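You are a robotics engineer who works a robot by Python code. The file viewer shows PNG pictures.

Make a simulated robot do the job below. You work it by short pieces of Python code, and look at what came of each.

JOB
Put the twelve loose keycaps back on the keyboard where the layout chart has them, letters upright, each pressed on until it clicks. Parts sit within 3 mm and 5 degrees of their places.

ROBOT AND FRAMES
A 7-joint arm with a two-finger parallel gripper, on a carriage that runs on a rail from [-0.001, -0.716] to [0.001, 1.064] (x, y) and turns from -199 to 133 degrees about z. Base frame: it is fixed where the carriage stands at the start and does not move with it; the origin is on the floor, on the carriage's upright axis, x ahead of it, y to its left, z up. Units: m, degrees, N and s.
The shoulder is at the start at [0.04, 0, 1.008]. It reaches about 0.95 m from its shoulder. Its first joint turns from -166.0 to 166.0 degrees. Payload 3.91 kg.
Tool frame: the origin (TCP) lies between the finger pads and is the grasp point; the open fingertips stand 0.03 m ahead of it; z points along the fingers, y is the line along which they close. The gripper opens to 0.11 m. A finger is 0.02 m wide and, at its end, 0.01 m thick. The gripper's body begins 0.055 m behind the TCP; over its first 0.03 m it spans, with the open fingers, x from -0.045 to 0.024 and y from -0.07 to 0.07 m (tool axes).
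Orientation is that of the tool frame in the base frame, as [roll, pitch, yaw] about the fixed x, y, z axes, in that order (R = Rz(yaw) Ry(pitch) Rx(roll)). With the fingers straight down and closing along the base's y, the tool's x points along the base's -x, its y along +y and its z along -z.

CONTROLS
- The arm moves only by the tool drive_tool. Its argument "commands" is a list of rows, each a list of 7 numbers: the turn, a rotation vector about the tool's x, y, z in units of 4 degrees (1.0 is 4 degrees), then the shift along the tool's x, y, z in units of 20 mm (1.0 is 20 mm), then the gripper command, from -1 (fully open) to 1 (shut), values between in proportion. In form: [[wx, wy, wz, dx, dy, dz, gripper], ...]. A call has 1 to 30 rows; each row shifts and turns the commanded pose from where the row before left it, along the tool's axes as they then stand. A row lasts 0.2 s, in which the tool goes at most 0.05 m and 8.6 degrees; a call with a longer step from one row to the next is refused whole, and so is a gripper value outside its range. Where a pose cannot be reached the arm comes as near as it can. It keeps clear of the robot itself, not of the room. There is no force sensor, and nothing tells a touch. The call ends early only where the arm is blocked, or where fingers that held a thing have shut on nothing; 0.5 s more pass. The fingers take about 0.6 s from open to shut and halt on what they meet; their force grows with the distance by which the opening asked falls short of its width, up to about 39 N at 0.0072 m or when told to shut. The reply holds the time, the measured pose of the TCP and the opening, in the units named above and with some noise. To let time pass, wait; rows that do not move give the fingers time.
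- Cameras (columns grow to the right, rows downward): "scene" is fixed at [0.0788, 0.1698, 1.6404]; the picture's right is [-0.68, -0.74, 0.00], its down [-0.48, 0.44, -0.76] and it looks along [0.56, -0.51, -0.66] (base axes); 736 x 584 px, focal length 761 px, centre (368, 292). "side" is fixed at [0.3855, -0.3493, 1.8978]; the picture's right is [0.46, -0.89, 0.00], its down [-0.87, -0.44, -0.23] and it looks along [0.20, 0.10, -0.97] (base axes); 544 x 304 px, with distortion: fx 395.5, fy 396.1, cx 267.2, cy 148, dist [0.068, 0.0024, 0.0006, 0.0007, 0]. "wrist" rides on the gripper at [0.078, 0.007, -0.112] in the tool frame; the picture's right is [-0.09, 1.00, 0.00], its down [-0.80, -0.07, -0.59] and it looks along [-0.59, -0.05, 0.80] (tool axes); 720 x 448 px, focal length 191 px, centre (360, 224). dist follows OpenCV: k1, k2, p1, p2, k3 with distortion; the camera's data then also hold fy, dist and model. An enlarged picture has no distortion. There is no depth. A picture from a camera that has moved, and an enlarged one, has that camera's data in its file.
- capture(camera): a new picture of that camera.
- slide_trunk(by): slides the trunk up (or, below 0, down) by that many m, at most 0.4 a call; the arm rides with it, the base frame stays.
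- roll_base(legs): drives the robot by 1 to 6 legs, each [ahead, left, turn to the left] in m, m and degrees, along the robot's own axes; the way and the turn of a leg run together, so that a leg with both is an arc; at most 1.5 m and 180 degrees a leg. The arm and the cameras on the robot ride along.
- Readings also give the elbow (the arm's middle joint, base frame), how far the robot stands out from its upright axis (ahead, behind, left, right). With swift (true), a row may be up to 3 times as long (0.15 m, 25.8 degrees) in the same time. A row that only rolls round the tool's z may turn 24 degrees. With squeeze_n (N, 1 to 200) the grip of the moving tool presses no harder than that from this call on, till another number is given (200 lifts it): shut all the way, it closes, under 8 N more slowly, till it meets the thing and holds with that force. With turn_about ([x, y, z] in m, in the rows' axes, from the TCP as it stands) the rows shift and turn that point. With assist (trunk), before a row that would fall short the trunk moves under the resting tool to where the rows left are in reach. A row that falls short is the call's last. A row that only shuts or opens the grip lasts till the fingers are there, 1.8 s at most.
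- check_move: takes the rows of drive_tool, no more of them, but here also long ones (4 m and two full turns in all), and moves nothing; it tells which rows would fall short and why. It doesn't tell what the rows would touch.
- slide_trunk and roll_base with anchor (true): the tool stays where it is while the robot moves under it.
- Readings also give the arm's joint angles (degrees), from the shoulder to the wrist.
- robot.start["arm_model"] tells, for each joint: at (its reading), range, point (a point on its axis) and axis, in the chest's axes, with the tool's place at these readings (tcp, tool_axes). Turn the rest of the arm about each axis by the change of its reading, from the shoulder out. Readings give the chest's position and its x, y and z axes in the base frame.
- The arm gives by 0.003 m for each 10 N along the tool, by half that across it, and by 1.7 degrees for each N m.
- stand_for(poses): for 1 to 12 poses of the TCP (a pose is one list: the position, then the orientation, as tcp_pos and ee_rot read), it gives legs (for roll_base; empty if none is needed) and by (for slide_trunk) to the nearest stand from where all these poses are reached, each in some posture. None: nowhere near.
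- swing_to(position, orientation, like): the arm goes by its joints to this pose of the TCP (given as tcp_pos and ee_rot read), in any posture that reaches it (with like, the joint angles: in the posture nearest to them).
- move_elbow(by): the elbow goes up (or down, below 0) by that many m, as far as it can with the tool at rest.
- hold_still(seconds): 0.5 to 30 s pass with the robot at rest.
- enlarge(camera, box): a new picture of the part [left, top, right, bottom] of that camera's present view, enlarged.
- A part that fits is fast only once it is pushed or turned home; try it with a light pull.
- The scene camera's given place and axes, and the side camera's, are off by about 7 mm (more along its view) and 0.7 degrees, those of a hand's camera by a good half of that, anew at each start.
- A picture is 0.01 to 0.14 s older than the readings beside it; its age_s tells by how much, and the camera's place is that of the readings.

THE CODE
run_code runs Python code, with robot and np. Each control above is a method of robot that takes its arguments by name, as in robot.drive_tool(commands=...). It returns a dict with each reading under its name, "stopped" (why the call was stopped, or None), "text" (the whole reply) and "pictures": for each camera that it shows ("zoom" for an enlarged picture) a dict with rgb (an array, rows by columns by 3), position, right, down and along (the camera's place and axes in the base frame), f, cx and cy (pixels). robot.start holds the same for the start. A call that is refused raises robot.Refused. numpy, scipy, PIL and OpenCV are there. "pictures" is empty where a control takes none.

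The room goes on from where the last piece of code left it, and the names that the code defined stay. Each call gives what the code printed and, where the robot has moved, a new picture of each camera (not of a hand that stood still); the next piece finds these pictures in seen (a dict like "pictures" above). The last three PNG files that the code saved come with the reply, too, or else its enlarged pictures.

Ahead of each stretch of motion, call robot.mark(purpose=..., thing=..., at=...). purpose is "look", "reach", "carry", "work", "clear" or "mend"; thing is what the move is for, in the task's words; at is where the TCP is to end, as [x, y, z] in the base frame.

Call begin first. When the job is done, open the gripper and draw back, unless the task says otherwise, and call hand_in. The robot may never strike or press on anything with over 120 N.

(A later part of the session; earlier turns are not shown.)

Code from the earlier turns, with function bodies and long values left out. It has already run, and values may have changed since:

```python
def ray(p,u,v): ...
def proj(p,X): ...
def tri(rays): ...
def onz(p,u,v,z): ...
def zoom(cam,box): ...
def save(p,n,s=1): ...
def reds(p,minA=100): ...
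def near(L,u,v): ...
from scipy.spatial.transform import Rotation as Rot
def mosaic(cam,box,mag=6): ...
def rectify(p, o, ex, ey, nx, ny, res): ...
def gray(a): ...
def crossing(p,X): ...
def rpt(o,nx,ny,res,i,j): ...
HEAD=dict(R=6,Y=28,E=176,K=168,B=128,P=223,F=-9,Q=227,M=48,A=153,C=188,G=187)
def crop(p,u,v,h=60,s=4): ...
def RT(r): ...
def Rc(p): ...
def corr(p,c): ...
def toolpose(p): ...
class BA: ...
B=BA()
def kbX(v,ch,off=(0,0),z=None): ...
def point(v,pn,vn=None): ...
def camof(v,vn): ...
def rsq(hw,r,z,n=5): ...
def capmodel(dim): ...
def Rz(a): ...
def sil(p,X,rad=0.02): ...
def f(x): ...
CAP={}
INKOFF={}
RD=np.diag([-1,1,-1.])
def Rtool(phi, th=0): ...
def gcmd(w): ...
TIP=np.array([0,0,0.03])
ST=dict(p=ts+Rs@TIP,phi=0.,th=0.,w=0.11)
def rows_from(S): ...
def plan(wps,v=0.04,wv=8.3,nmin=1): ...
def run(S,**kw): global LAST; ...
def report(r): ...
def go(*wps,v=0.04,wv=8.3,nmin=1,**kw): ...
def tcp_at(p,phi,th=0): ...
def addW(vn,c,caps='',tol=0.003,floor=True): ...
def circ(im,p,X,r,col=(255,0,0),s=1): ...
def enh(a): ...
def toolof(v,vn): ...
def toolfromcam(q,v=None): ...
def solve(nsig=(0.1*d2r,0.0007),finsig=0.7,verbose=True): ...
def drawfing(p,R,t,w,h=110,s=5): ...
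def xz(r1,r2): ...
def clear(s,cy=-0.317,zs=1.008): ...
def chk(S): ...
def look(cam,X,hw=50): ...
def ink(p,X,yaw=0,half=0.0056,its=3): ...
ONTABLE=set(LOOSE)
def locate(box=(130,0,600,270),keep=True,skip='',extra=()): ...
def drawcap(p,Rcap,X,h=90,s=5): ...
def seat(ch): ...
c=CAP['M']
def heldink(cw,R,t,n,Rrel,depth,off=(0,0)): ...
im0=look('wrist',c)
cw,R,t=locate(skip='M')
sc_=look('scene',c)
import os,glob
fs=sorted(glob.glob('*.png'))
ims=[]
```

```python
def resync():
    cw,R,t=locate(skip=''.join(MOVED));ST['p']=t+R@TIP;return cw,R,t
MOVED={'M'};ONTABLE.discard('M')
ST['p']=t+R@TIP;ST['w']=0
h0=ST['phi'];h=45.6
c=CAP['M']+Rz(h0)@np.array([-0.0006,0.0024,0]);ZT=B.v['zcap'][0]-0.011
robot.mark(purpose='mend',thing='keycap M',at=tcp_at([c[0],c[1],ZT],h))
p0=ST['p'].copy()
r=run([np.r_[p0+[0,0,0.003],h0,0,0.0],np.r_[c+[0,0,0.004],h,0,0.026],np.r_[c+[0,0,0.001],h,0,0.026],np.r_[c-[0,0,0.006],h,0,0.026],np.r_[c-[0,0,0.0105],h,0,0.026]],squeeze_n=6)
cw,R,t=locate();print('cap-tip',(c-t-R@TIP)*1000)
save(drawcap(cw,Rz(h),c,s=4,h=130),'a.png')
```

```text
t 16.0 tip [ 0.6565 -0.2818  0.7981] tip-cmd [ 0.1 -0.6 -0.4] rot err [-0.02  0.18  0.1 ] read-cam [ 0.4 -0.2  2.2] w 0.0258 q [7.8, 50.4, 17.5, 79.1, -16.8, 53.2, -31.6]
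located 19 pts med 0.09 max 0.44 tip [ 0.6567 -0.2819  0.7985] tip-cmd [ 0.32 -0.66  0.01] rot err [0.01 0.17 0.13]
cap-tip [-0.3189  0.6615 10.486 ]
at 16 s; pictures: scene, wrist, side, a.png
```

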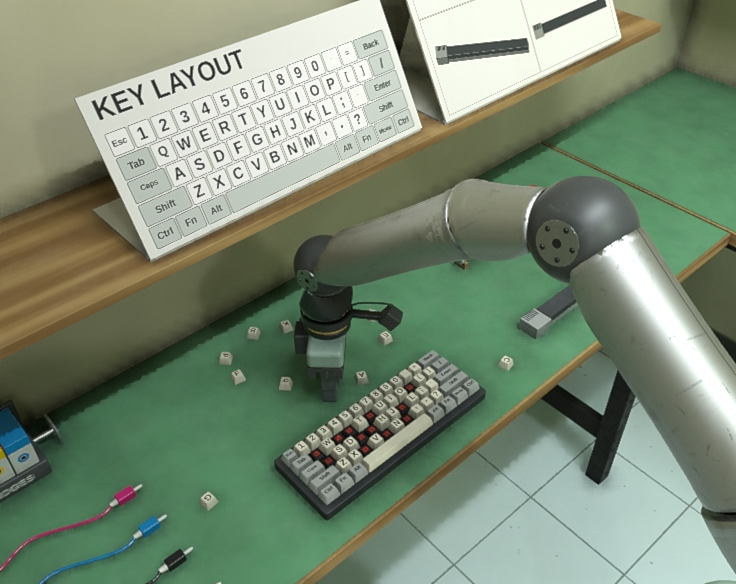

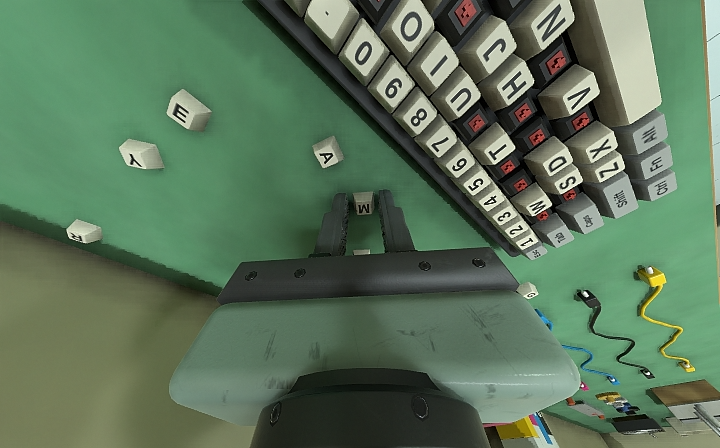

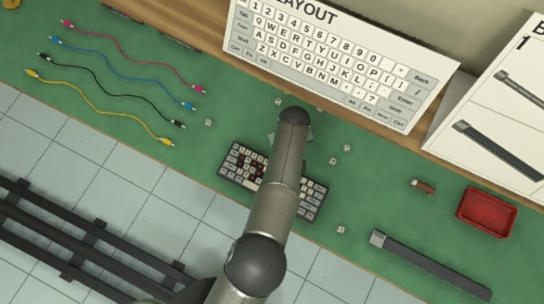

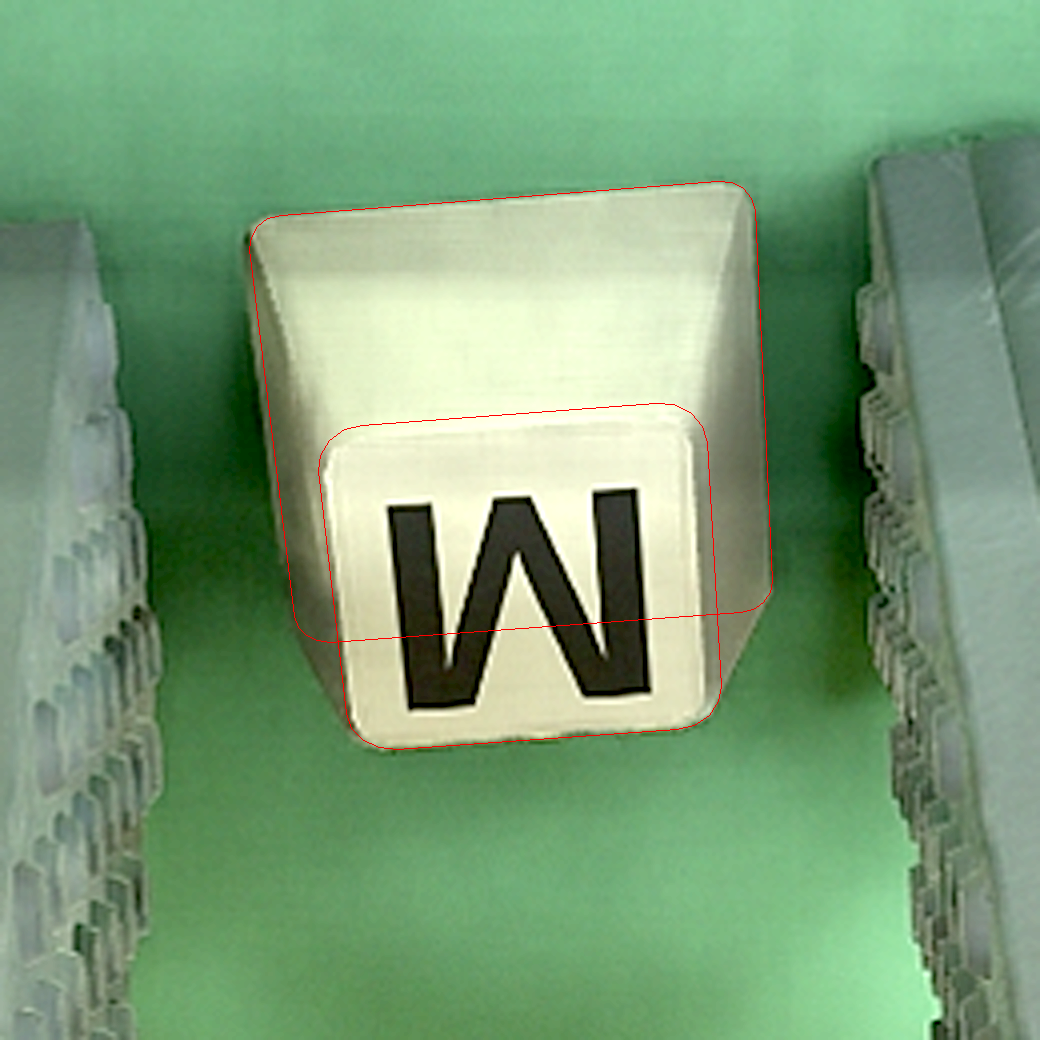

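```python
def run(S,**kw):
    global LAST
    S=np.array(S,float)
    for i in range(0,len(S),30):
        C=S[i:i+30];r=robot.drive_tool(commands=rows_from(C),**kw);LAST=r
        ST.update(p=C[-1][:3].copy(),phi=C[-1][3],th=C[-1][4],w=C[-1][5])
        if r['stopped']: print('STOPPED',r['stopped'],r['text'].splitlines()[-1]);break
    return report(r)
p=ST['p']+[-0.0003,0.0005,-0.0018]
r=run([np.r_[p,h,0,0.021],np.r_[p,h,0,0.0]])
cw,R,t=locate();print('cap-tip',(c-t-R@TIP)*1000)
a=drawcap(cw,Rz(h),c,s=4,h=100)
r=go(np.r_[ST['p']+[0,0,0.006],h,0,0],nmin=2)
cw,R,t=locate();print('cap-tip',(c-t-R@TIP)*1000)
save(np.hstack([a,drawcap(cw,Rz(h),c,s=4,h=100)]),'a.png')
```

```text
t 17.2 tip [ 0.6556 -0.2799  0.7988] tip-cmd [-0.5  0.8  2.1] rot err [ 0.03 -0.13  0.13] read-cam [0.2 0.4 1.2] w 0.0177 q [7.8, 50.2, 17.5, 79.5, -16.8, 52.7, -31.5]
located 19 pts med 0.07 max 0.31 tip [ 0.6561 -0.2808  0.7985] tip-cmd [-0.02 -0.14  1.77] rot err [ 0.09 -0.14  0.12]
cap-tip [ 0.3157 -0.362  10.5262]
t 18.1 tip [ 0.6566 -0.282   0.803 ] tip-cmd [ 0.5 -1.3  0.3] rot err [-0.02 -0.08  0.11] read-cam [-0.2  0.9  0.8] w 0.0159 q [7.8, 49.8, 17.6, 79.5, -16.7, 53.1, -31.5]
located 19 pts med 0.07 max 0.24 tip [ 0.656  -0.2808  0.8025] tip-cmd [-0.09 -0.15 -0.25] rot err [ 0.02 -0.09  0.12]
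cap-tip [ 0.3918 -0.3498  6.5459]
at 18 s; pictures: scene, wrist, side, a.png
```

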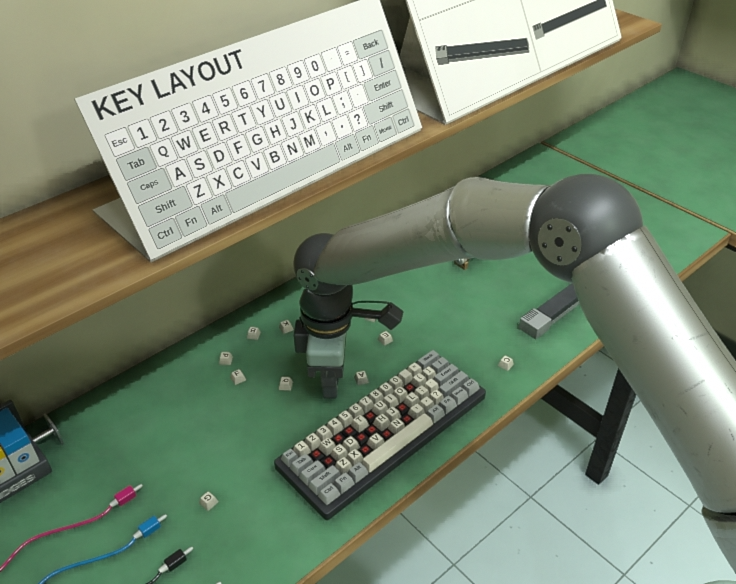

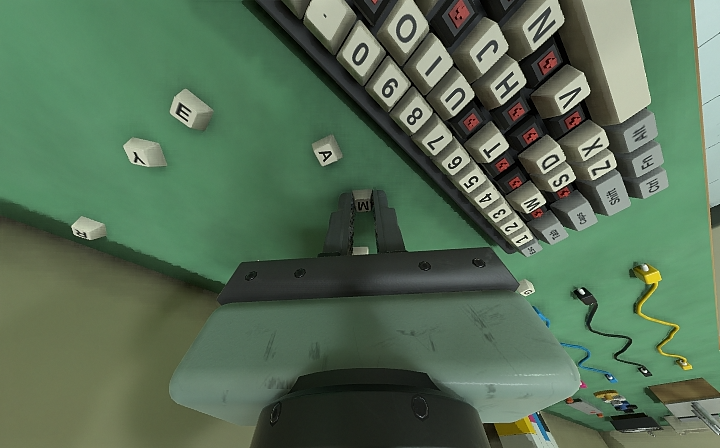

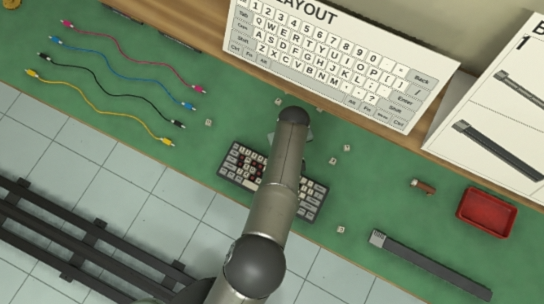

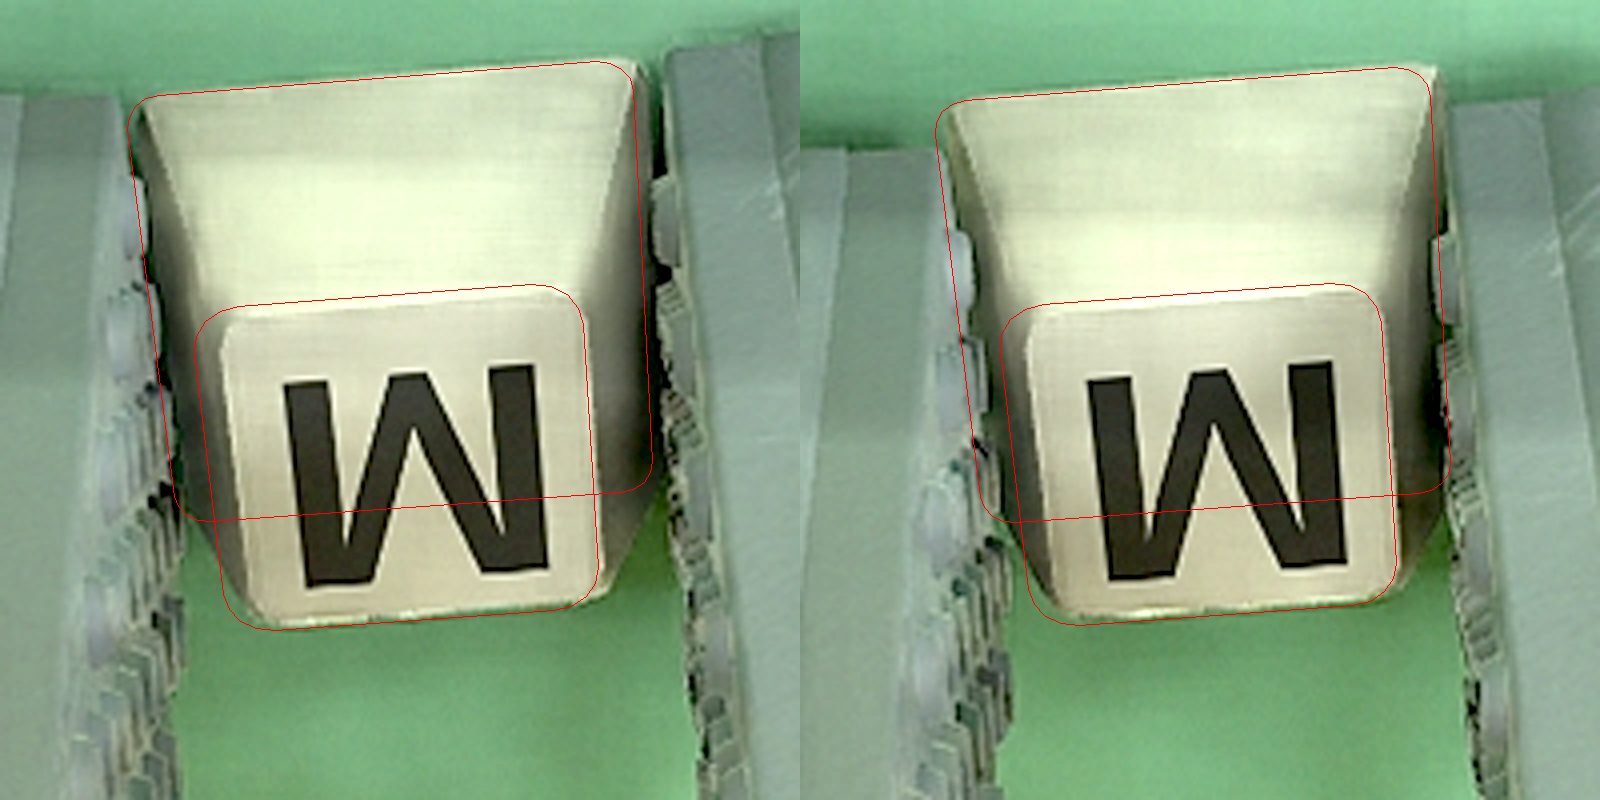

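```python
c=c+Rz(h)@np.array([0,0.0005,0])
r=go(np.r_[ST['p']+[0,0,0.003],h,0,0],nmin=1)
cw,R,t=locate();print('cap-tip',(c-t-R@TIP)*1000)
save(np.hstack([drawcap(cw,Rz(h),c,s=4,h=100)]),'a.png')
```

```text
t 18.5 tip [ 0.656  -0.2812  0.8061] tip-cmd [-0.2 -0.5  0.4] rot err [ 0.01 -0.12  0.17] read-cam [1.3 1.8 1. ] w 0.0146 q [7.8, 49.6, 17.6, 79.5, -16.7, 53.4, -31.5]
located 21 pts med 0.11 max 0.35 tip [ 0.6561 -0.2807  0.8054] tip-cmd [-0.   -0.   -0.33] rot err [ 0.03 -0.13  0.13]
cap-tip [-0.0562 -0.1492  3.6274]
at 19 s; pictures: scene, wrist, side, a.png
```

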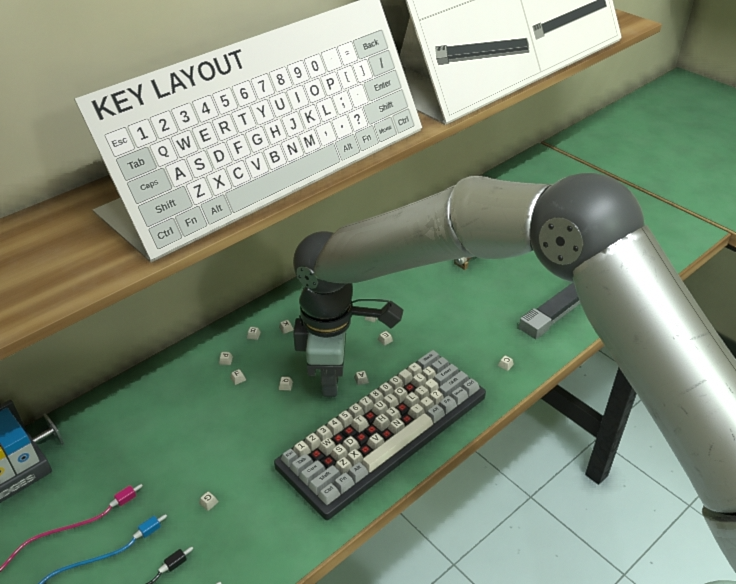

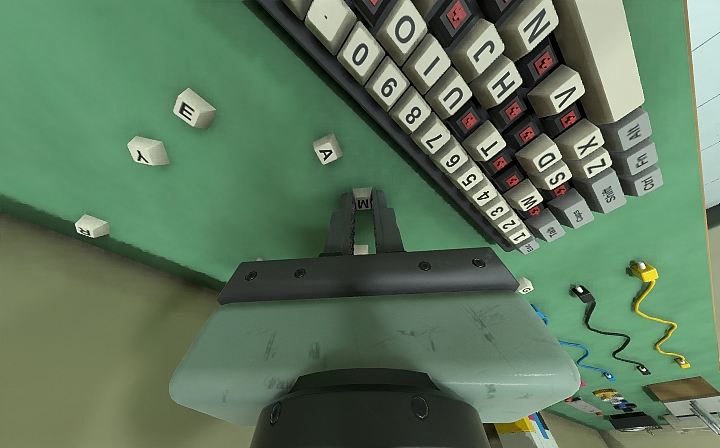

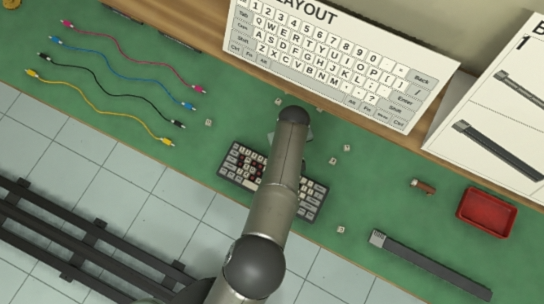

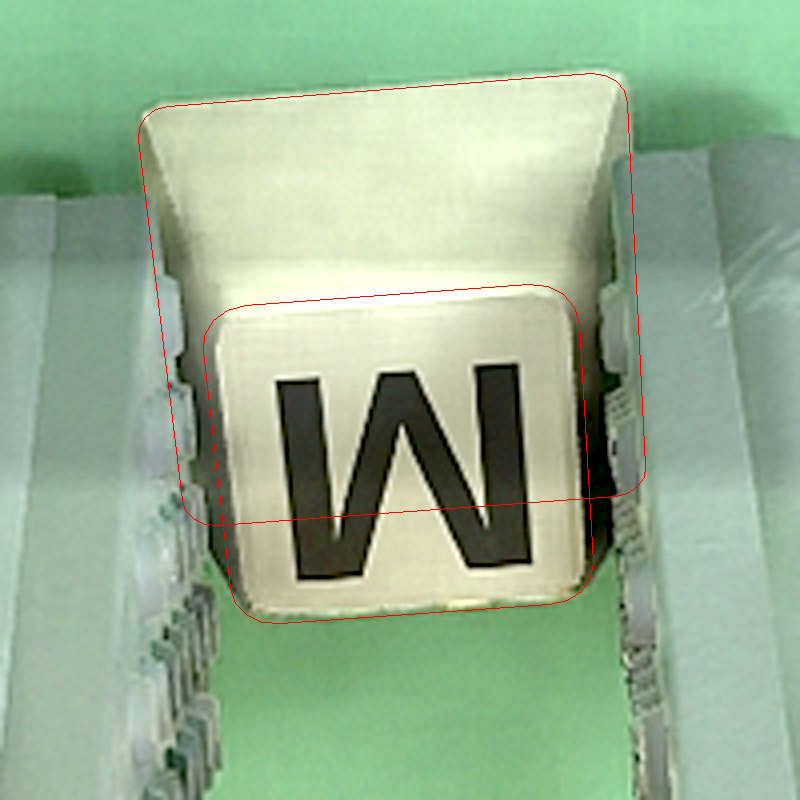

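```python
r=run([np.r_[ST['p'],h,0,0]]*2,squeeze_n=1);print(r['text'])
cw,R,t=locate(keep=False);print('cap-tip',(c-t-R@TIP)*1000)
save(np.hstack([drawcap(cw,Rz(h),c,s=4,h=100)]),'a.png')
```

```text
t 19.5 tip [ 0.6561 -0.281   0.8064] tip-cmd [ 0.  -0.3  0.7] rot err [ 0.05 -0.1   0.17] read-cam [1.2 1.9 1. ] w 0.014 q [7.8, 49.6, 17.7, 79.4, -16.6, 53.4, -31.6]
clock: 19.5
tcp_pos: [0.6573, -0.2792, 0.8374]
ee_rot: [179.9, 0.2, -134.3]
gripper_width: 0.014
joint angles: [7.8, 49.6, 17.7, 79.4, -16.6, 53.4, -31.6]
elbow: [0.3489, -0.3466, 1.2269]
joints allow a turn about the tool's z of: [250.0, -160.0]
trunk travel left (down, up): [-0.453, 0.137]
robot x, y, heading: [0.0014, -0.3201, 0.2]
stands out: [0.713, 0.209, 1.592, 0.61]
chest position: [0.0009, -0.3172, 1.0074]
chest axes: [[1.0, 0.0045, 0.0001], [-0.0045, 1.0, 0.0], [-0.0001, 0.0, 1.0]]
located 21 pts med 0.09 max 0.34 tip [ 0.6561 -0.2805  0.8058] tip-cmd [0.04 0.19 0.06] rot err [ 0.06 -0.1   0.14]
cap-tip [-0.0983 -0.3363  3.2381]
at 20 s; pictures: scene, wrist, side, a.png
```

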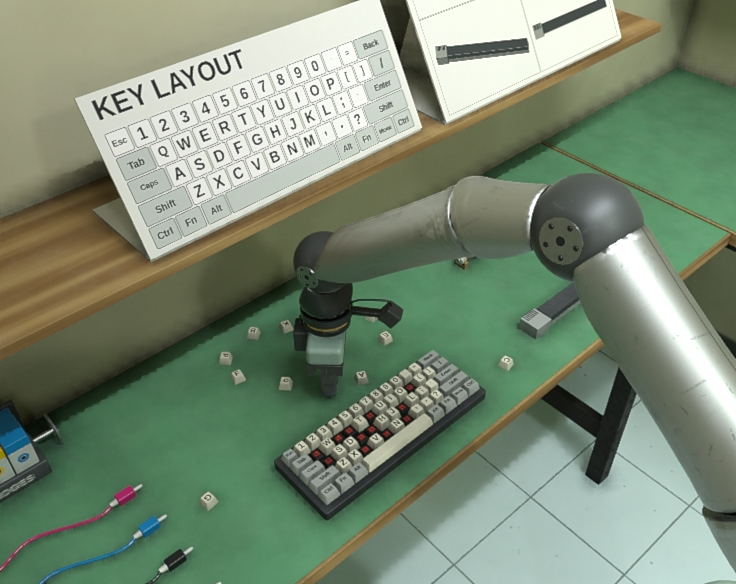

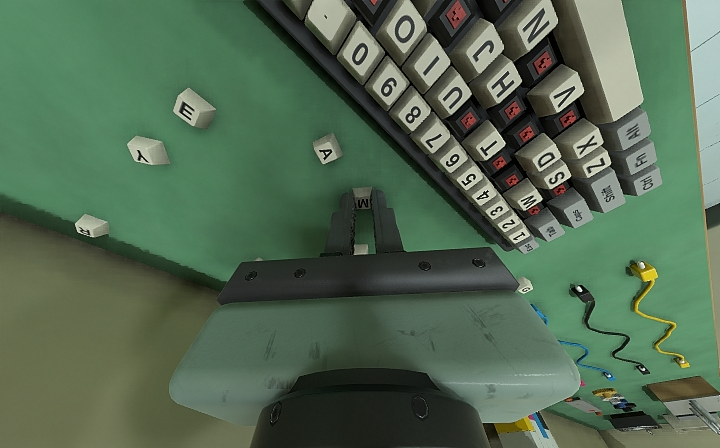

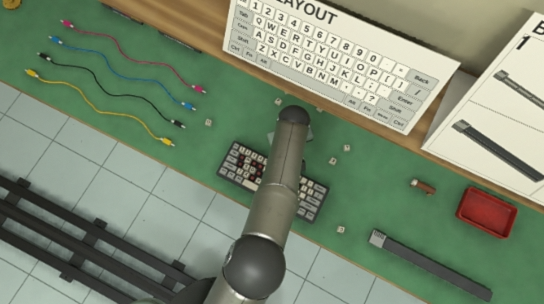

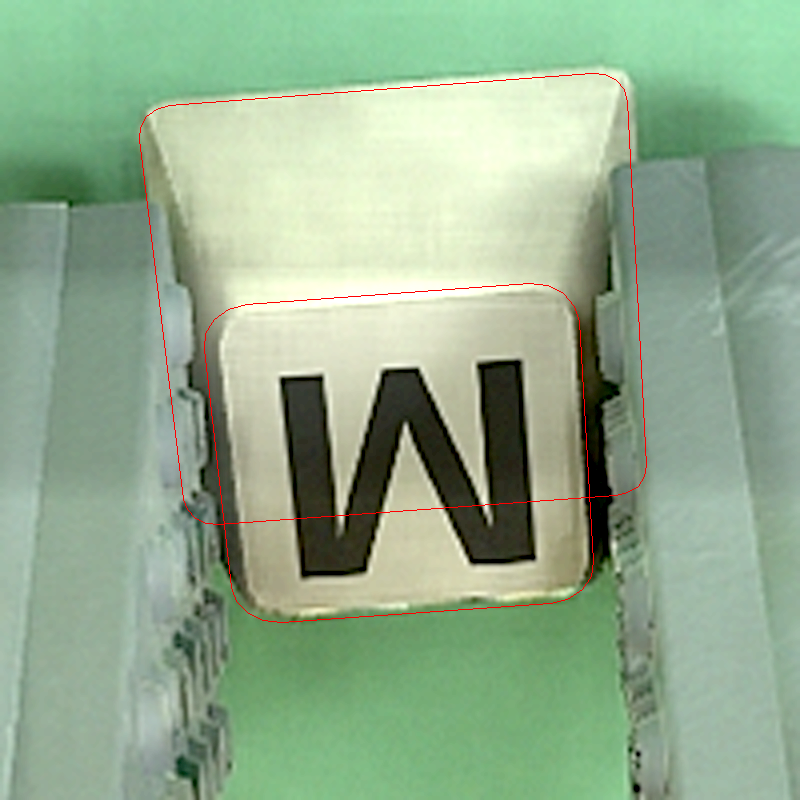

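```python
p=ST['p'].copy();p[2]=c[2]-0.0092
r=run([np.r_[ST['p'],h,0,0.022],np.r_[(ST['p']+p)/2,h,0,0.022],np.r_[p,h,0,0.022],np.r_[p,h,0,0.0165]],squeeze_n=200)
cw,R,t=locate(keep=False);print('cap-tip',(c-t-R@TIP)*1000)
a=drawcap(cw,Rz(h),c,s=4,h=100)
r=run([np.r_[p+[0,0,0.004],h,0,0.0165]])
cw,R,t=locate(keep=False);print('cap-tip',(c-t-R@TIP)*1000)
save(np.hstack([a,drawcap(cw,Rz(h),c,s=4,h=100)]),'a.png')
```

```text
t 21.2 tip [ 0.6553 -0.2803  0.801 ] tip-cmd [-0.8  0.4  1.2] rot err [ 0.05 -0.08  0.21] read-cam [0.6 0.7 0.1] w 0.0171 q [7.7, 50.1, 17.5, 79.5, -16.7, 52.9, -31.5]
located 19 pts med 0.05 max 0.29 tip [ 0.6558 -0.2805  0.7999] tip-cmd [-0.29  0.19  0.11] rot err [ 0.06 -0.04  0.14]
cap-tip [ 0.2344 -0.3403  9.0878]
t 21.7 tip [ 0.6566 -0.2829  0.8028] tip-cmd [ 0.5 -2.2 -1. ] rot err [ 0.04 -0.16  0.06] read-cam [0.  2.2 1.5] w 0.0171 q [7.8, 49.9, 17.6, 79.3, -16.7, 53.3, -31.6]
located 20 pts med 0.07 max 0.34 tip [ 0.6567 -0.2813  0.8032] tip-cmd [ 0.55 -0.61 -0.65] rot err [ 0.06 -0.09  0.13]
cap-tip [-0.6075  0.4591  5.8471]
at 22 s; pictures: scene, wrist, side, a.png
```

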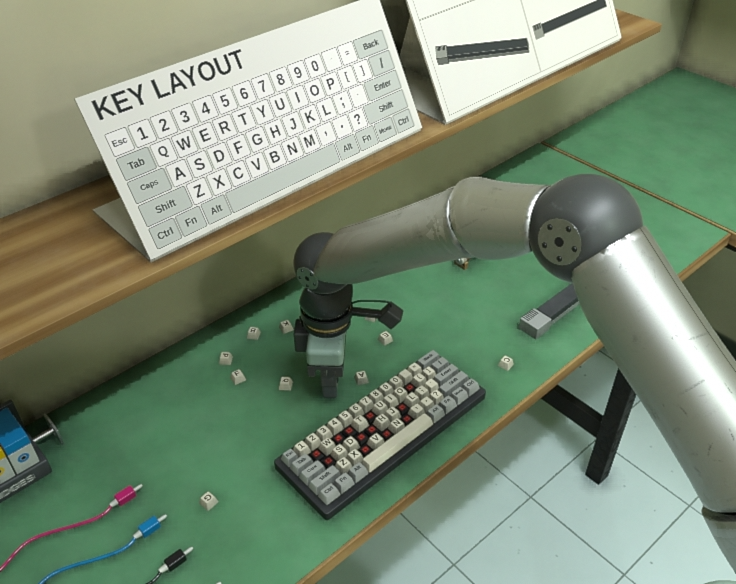

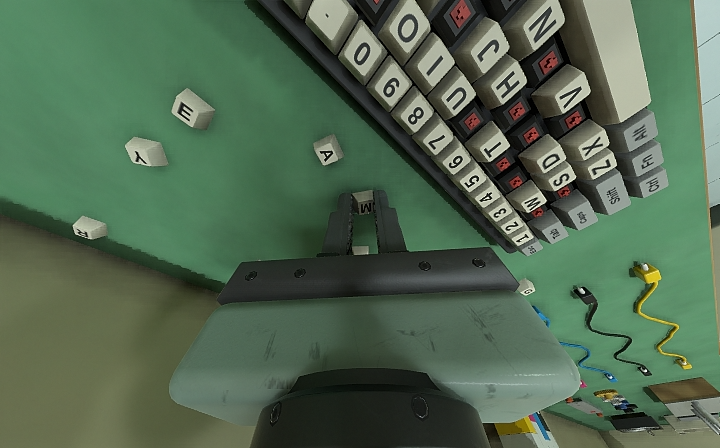

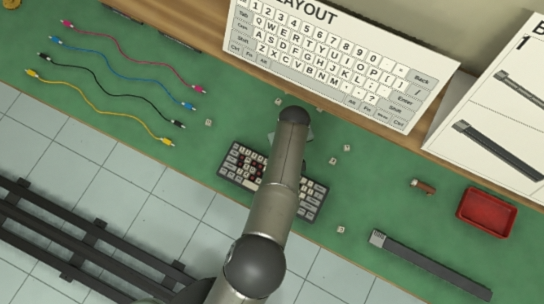

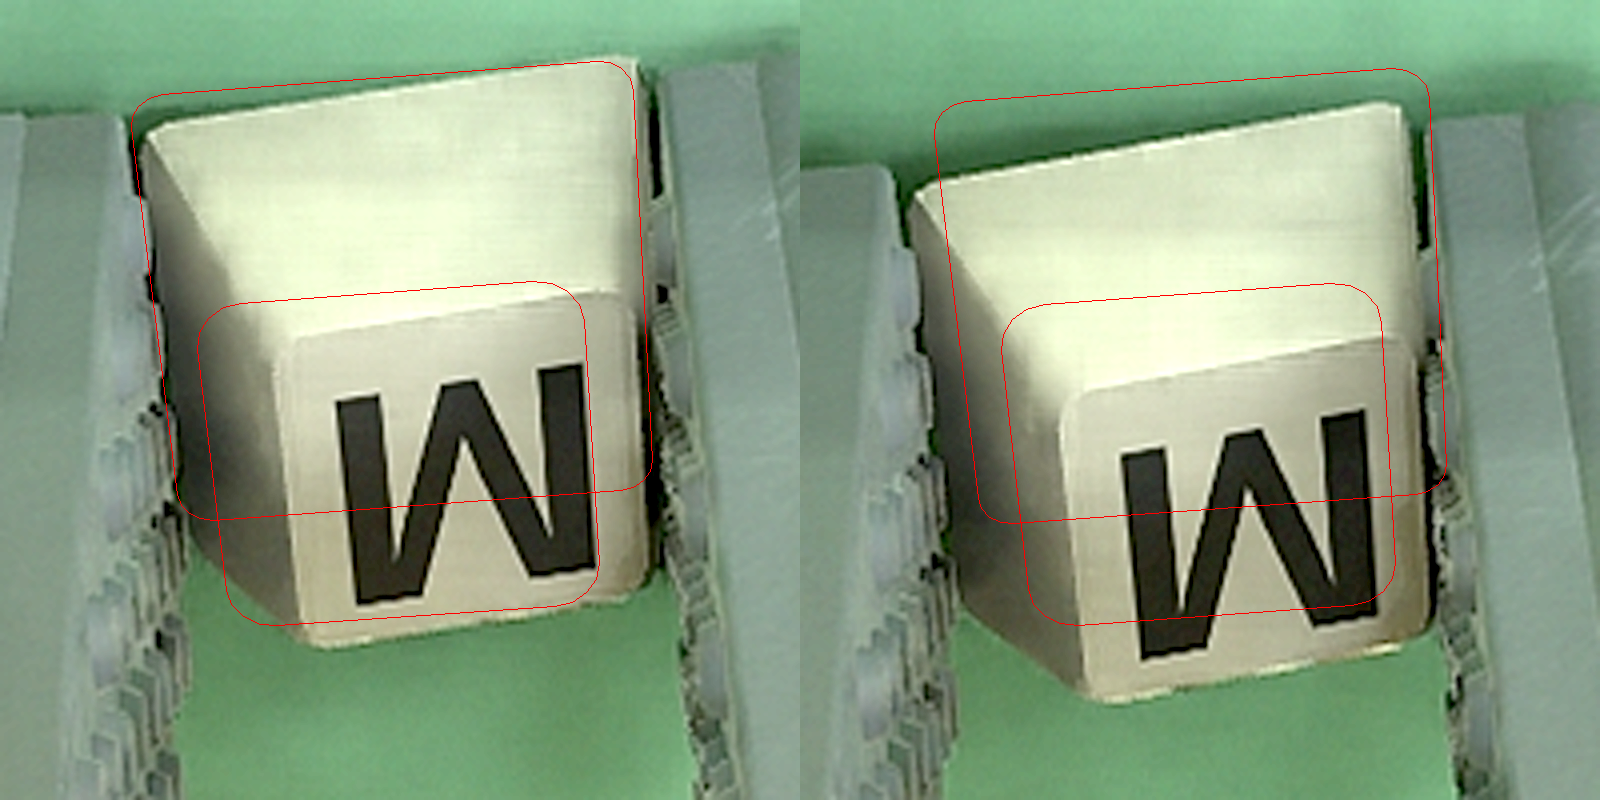

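```python
s_=seat('M');W=0.0165
robot.mark(purpose='carry',thing='keycap M',at=tcp_at(s_+[0,0,0.001],0))
S=plan([[0.648,-0.283,0.822,43,0,W],[0.625,-0.289,0.842,35,0,W],[s_[0]+0.008,s_[1]+0.002,0.842,1,0,W],[s_[0],s_[1],s_[2]+0.004,0,0,W]],v=0.03);print(chk(S))
assert chk(S)['shelf']>0.01
r=run(S)
cw,R,t=locate();print('seat-tip',(s_-t-R@TIP)*1000)
save(drawcap(cw,np.eye(3),s_,s=3,h=200),'a.png');save(drawcap(look('scene',s_),np.eye(3),s_,s=3,h=200),'b.png')
```

```text
{'n': 10, 'reach': np.float64(0.615), 'shelf': np.float64(0.0168), 'wall': np.float64(0.1719)}
t 24.1 tip [ 0.5289 -0.3113  0.8373] tip-cmd [-0.4 -0.9  1.9] rot err [ 0.18  0.26 -0.1 ] read-cam [ 0.7 -0.3 -0. ] w 0.0171 q [5.8, 30.4, 7.8, 108.4, -5.7, 41.7, 5.5]
located 15 pts med 0.09 max 0.22 tip [ 0.5299 -0.3107  0.8359] tip-cmd [ 0.56 -0.32  0.48] rot err [ 0.13  0.17 -0.12]
seat-tip [-0.5636  0.3236 -4.4792]
at 24 s; pictures: scene, wrist, side, a.png, b.png
```

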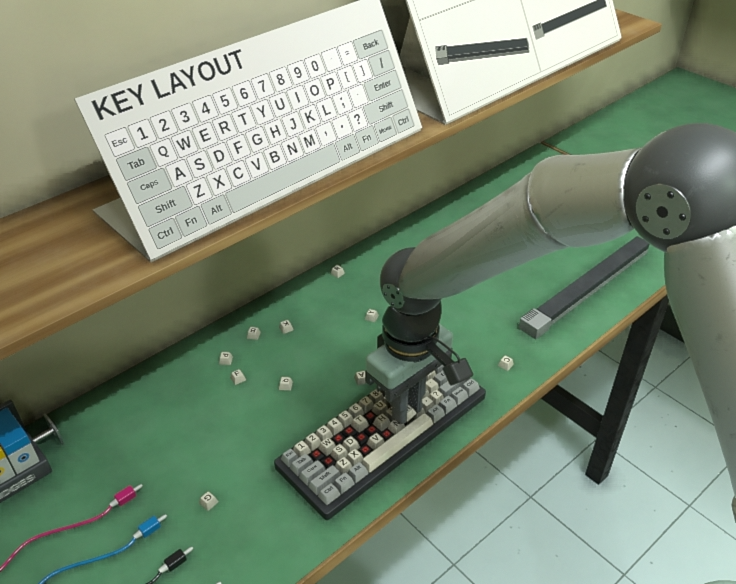

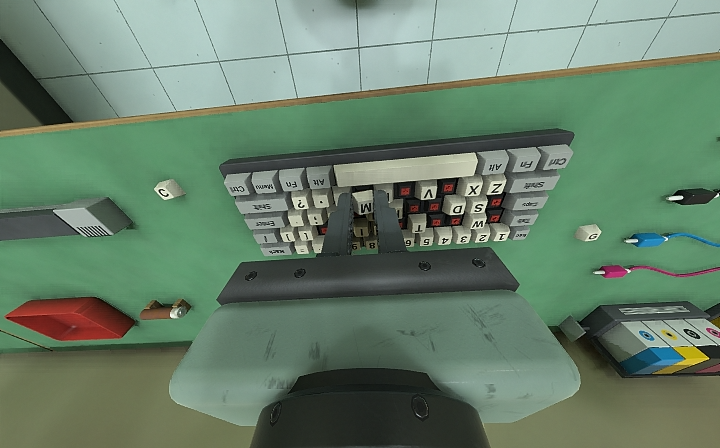

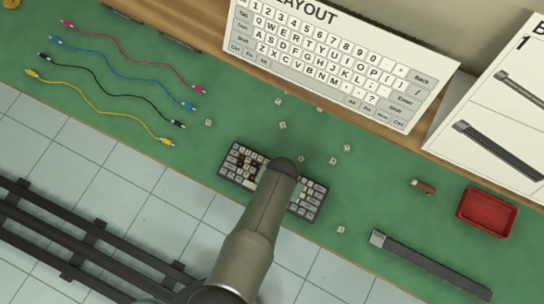

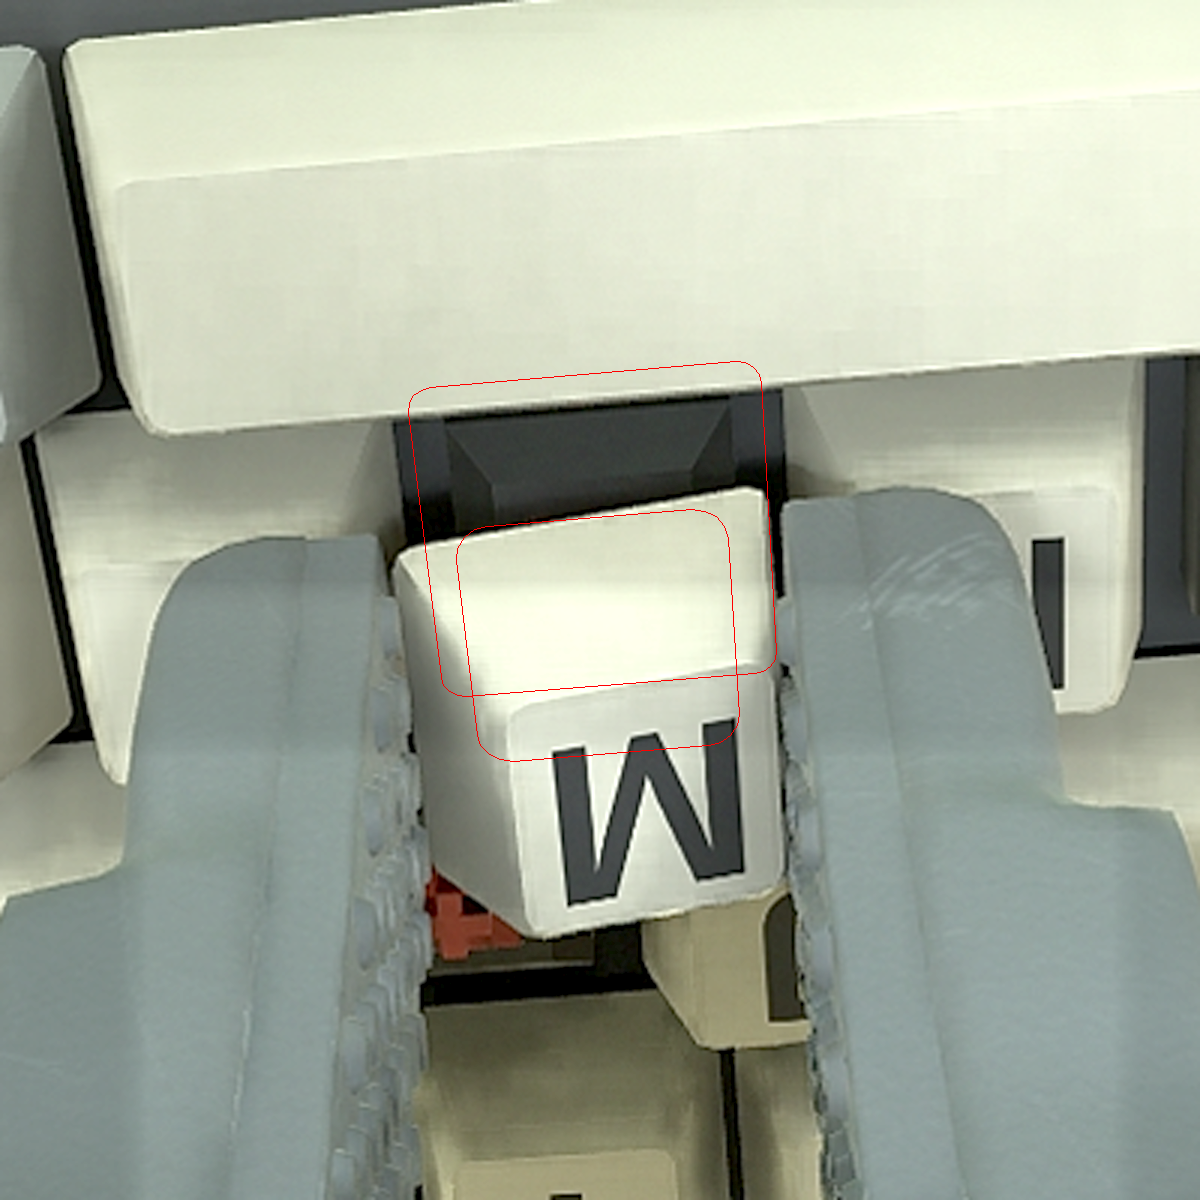

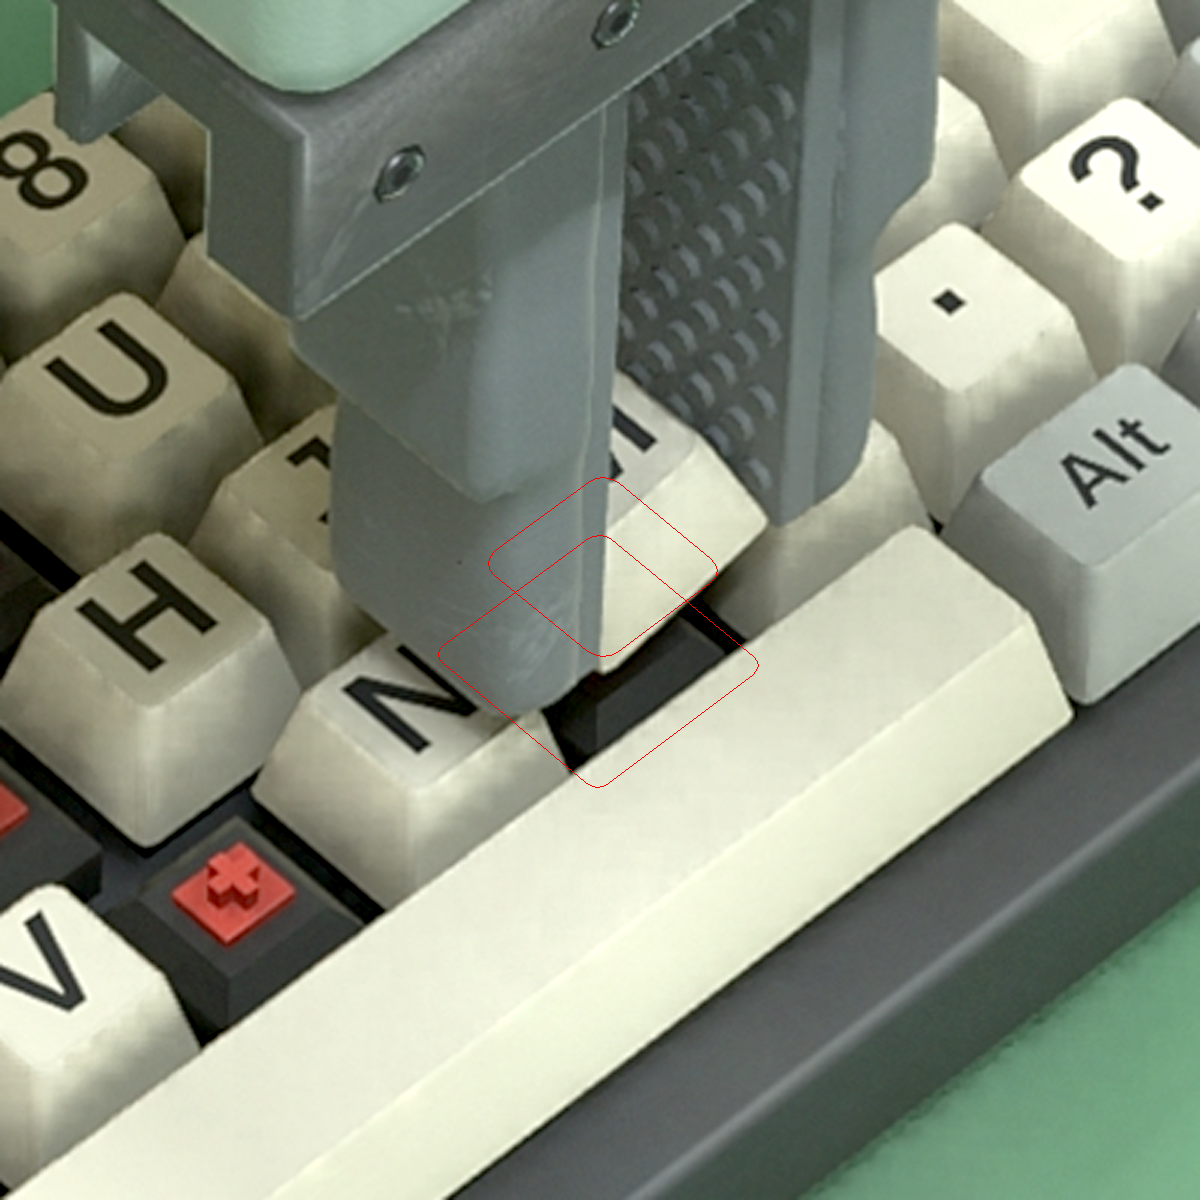

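```python
def Rx(a): return Rot.from_euler('x',a,degrees=True).as_matrix()
AL=12.9
def heldpose(cw,R,t,n,k,side,below):
    # k: letter heading minus phi; side=+1: flush on the +y pad
    F=R@RD.T  # hand frame, z up, x ahead
    Rcap=F@Rx(-side*AL)@Rz(k)
    edge=Rx(-side*AL)@np.array([0,side*0.009,-0.011])
    X=t+R@TIP+F@(np.array([0,side*0.0087,-below])-edge)
    r=ink(cw,X+Rcap@INKOFF[n],Rcap,half=0.005)
    if r is not None: X=r[0]-Rcap@INKOFF[n]
    print('low edge in hand',(F.T@(X-t-R@TIP)+edge)*1000,None if r is None else r[1])
    return Rcap,X
Rcap,X=heldpose(cw,R,t,'M',0,1,0.002)
save(np.hstack([drawcap(cw,Rcap,X,s=4,h=100),drawcap(look('scene',s_),Rcap,X,s=4,h=100)]),'a.png')
base=X-Rcap[:,2]*0.011;print('base centre - seat',(base-s_)*1000)
```

```text
low edge in hand [-0.5089  8.896  -2.0449] 45.694363
base centre - seat [ 0.0549 -0.1993  4.4454]
at 24 s; pictures: a.png
```

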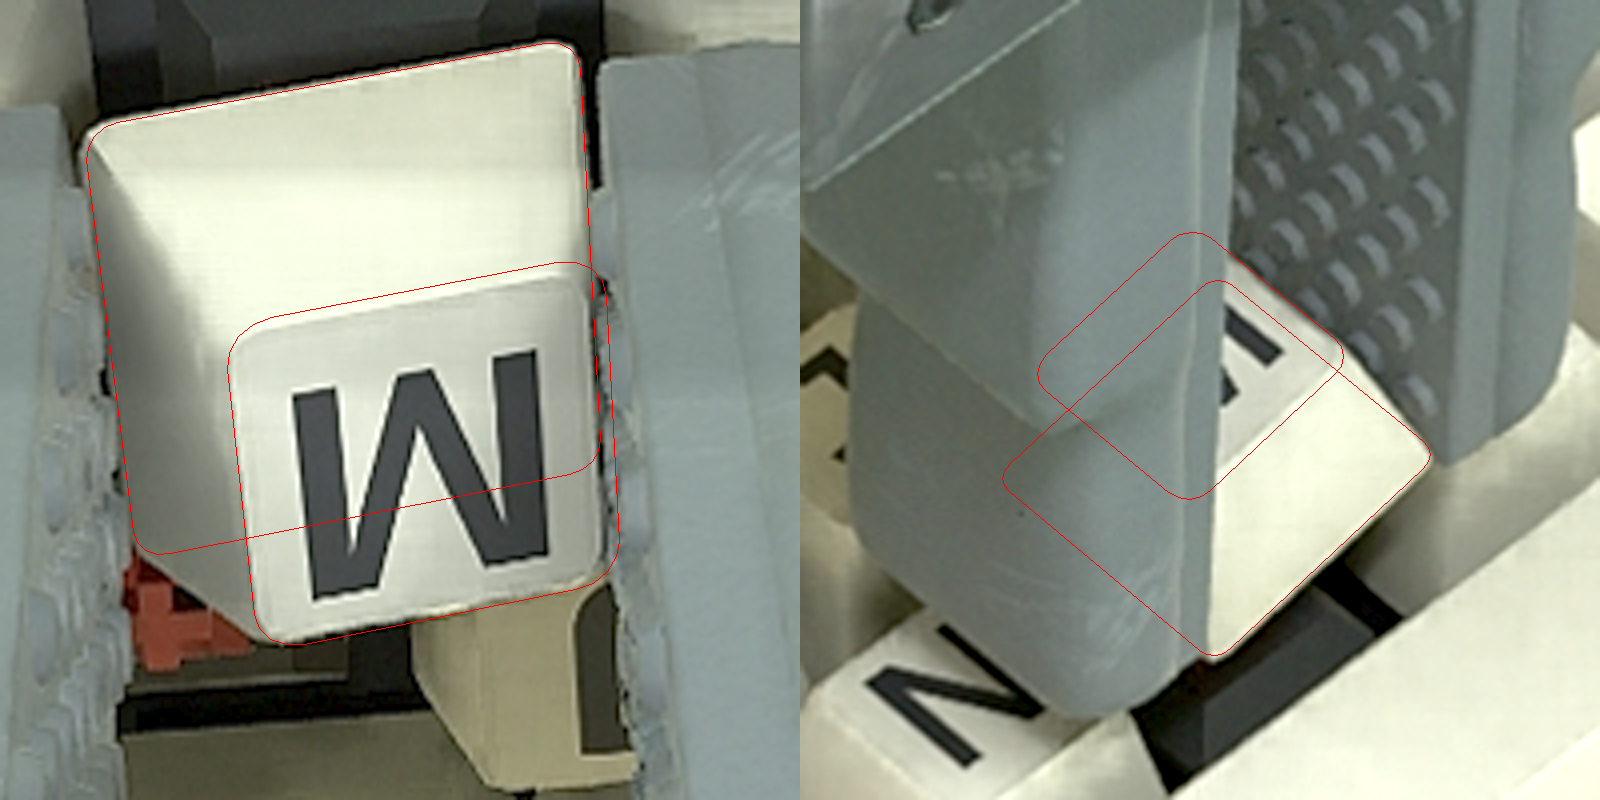

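```python
p=ST['p']+[0,0.0001,-0.0032]
r=run([np.r_[ST['p']+[0,0,-0.0022],0,0,W],np.r_[p,0,0,W]])
cw,R,t=locate(box=(220,100,520,260),keep=False);print('seat-tip',(s_-t-R@TIP)*1000)
Rcap,X=heldpose(cw,R,t,'M',0,1,0.002);print((X-Rcap[:,2]*0.011-s_)*1000)
if np.linalg.norm((X-Rcap[:,2]*0.011-s_)[:2])<0.0007:
    robot.mark(purpose='clear',thing='keycap M',at=tcp_at(p,0))
    r=run([np.r_[p,0,0,0.0215]])
    cw,R,t=locate(box=(220,100,520,260),keep=False)
save(drawcap(cw,np.eye(3),s_,s=3,h=170),'a.png');save(drawcap(look('scene',s_),np.eye(3),s_,s=3,h=170),'b.png')
```

```text
t 24.9 tip [ 0.5285 -0.3103  0.8319] tip-cmd [-0.9 -0.  -0.4] rot err [ 0.13  0.21 -0.08] read-cam [0.5 0.2 2.7] w 0.0171 q [5.7, 30.7, 7.7, 108.6, -5.8, 41.3, 5.6]
located 13 pts med 0.07 max 0.17 tip [ 0.5294 -0.31    0.8326] tip-cmd [0.01 0.31 0.31] rot err [ 0.12  0.17 -0.05]
seat-tip [-0.0111 -0.4059 -1.1096]
low edge in hand [-0.5062  8.885  -2.0424] 45.43982
[-0.4951  0.5186  1.0783]
at 25 s; pictures: scene, wrist, side, a.png, b.png
```

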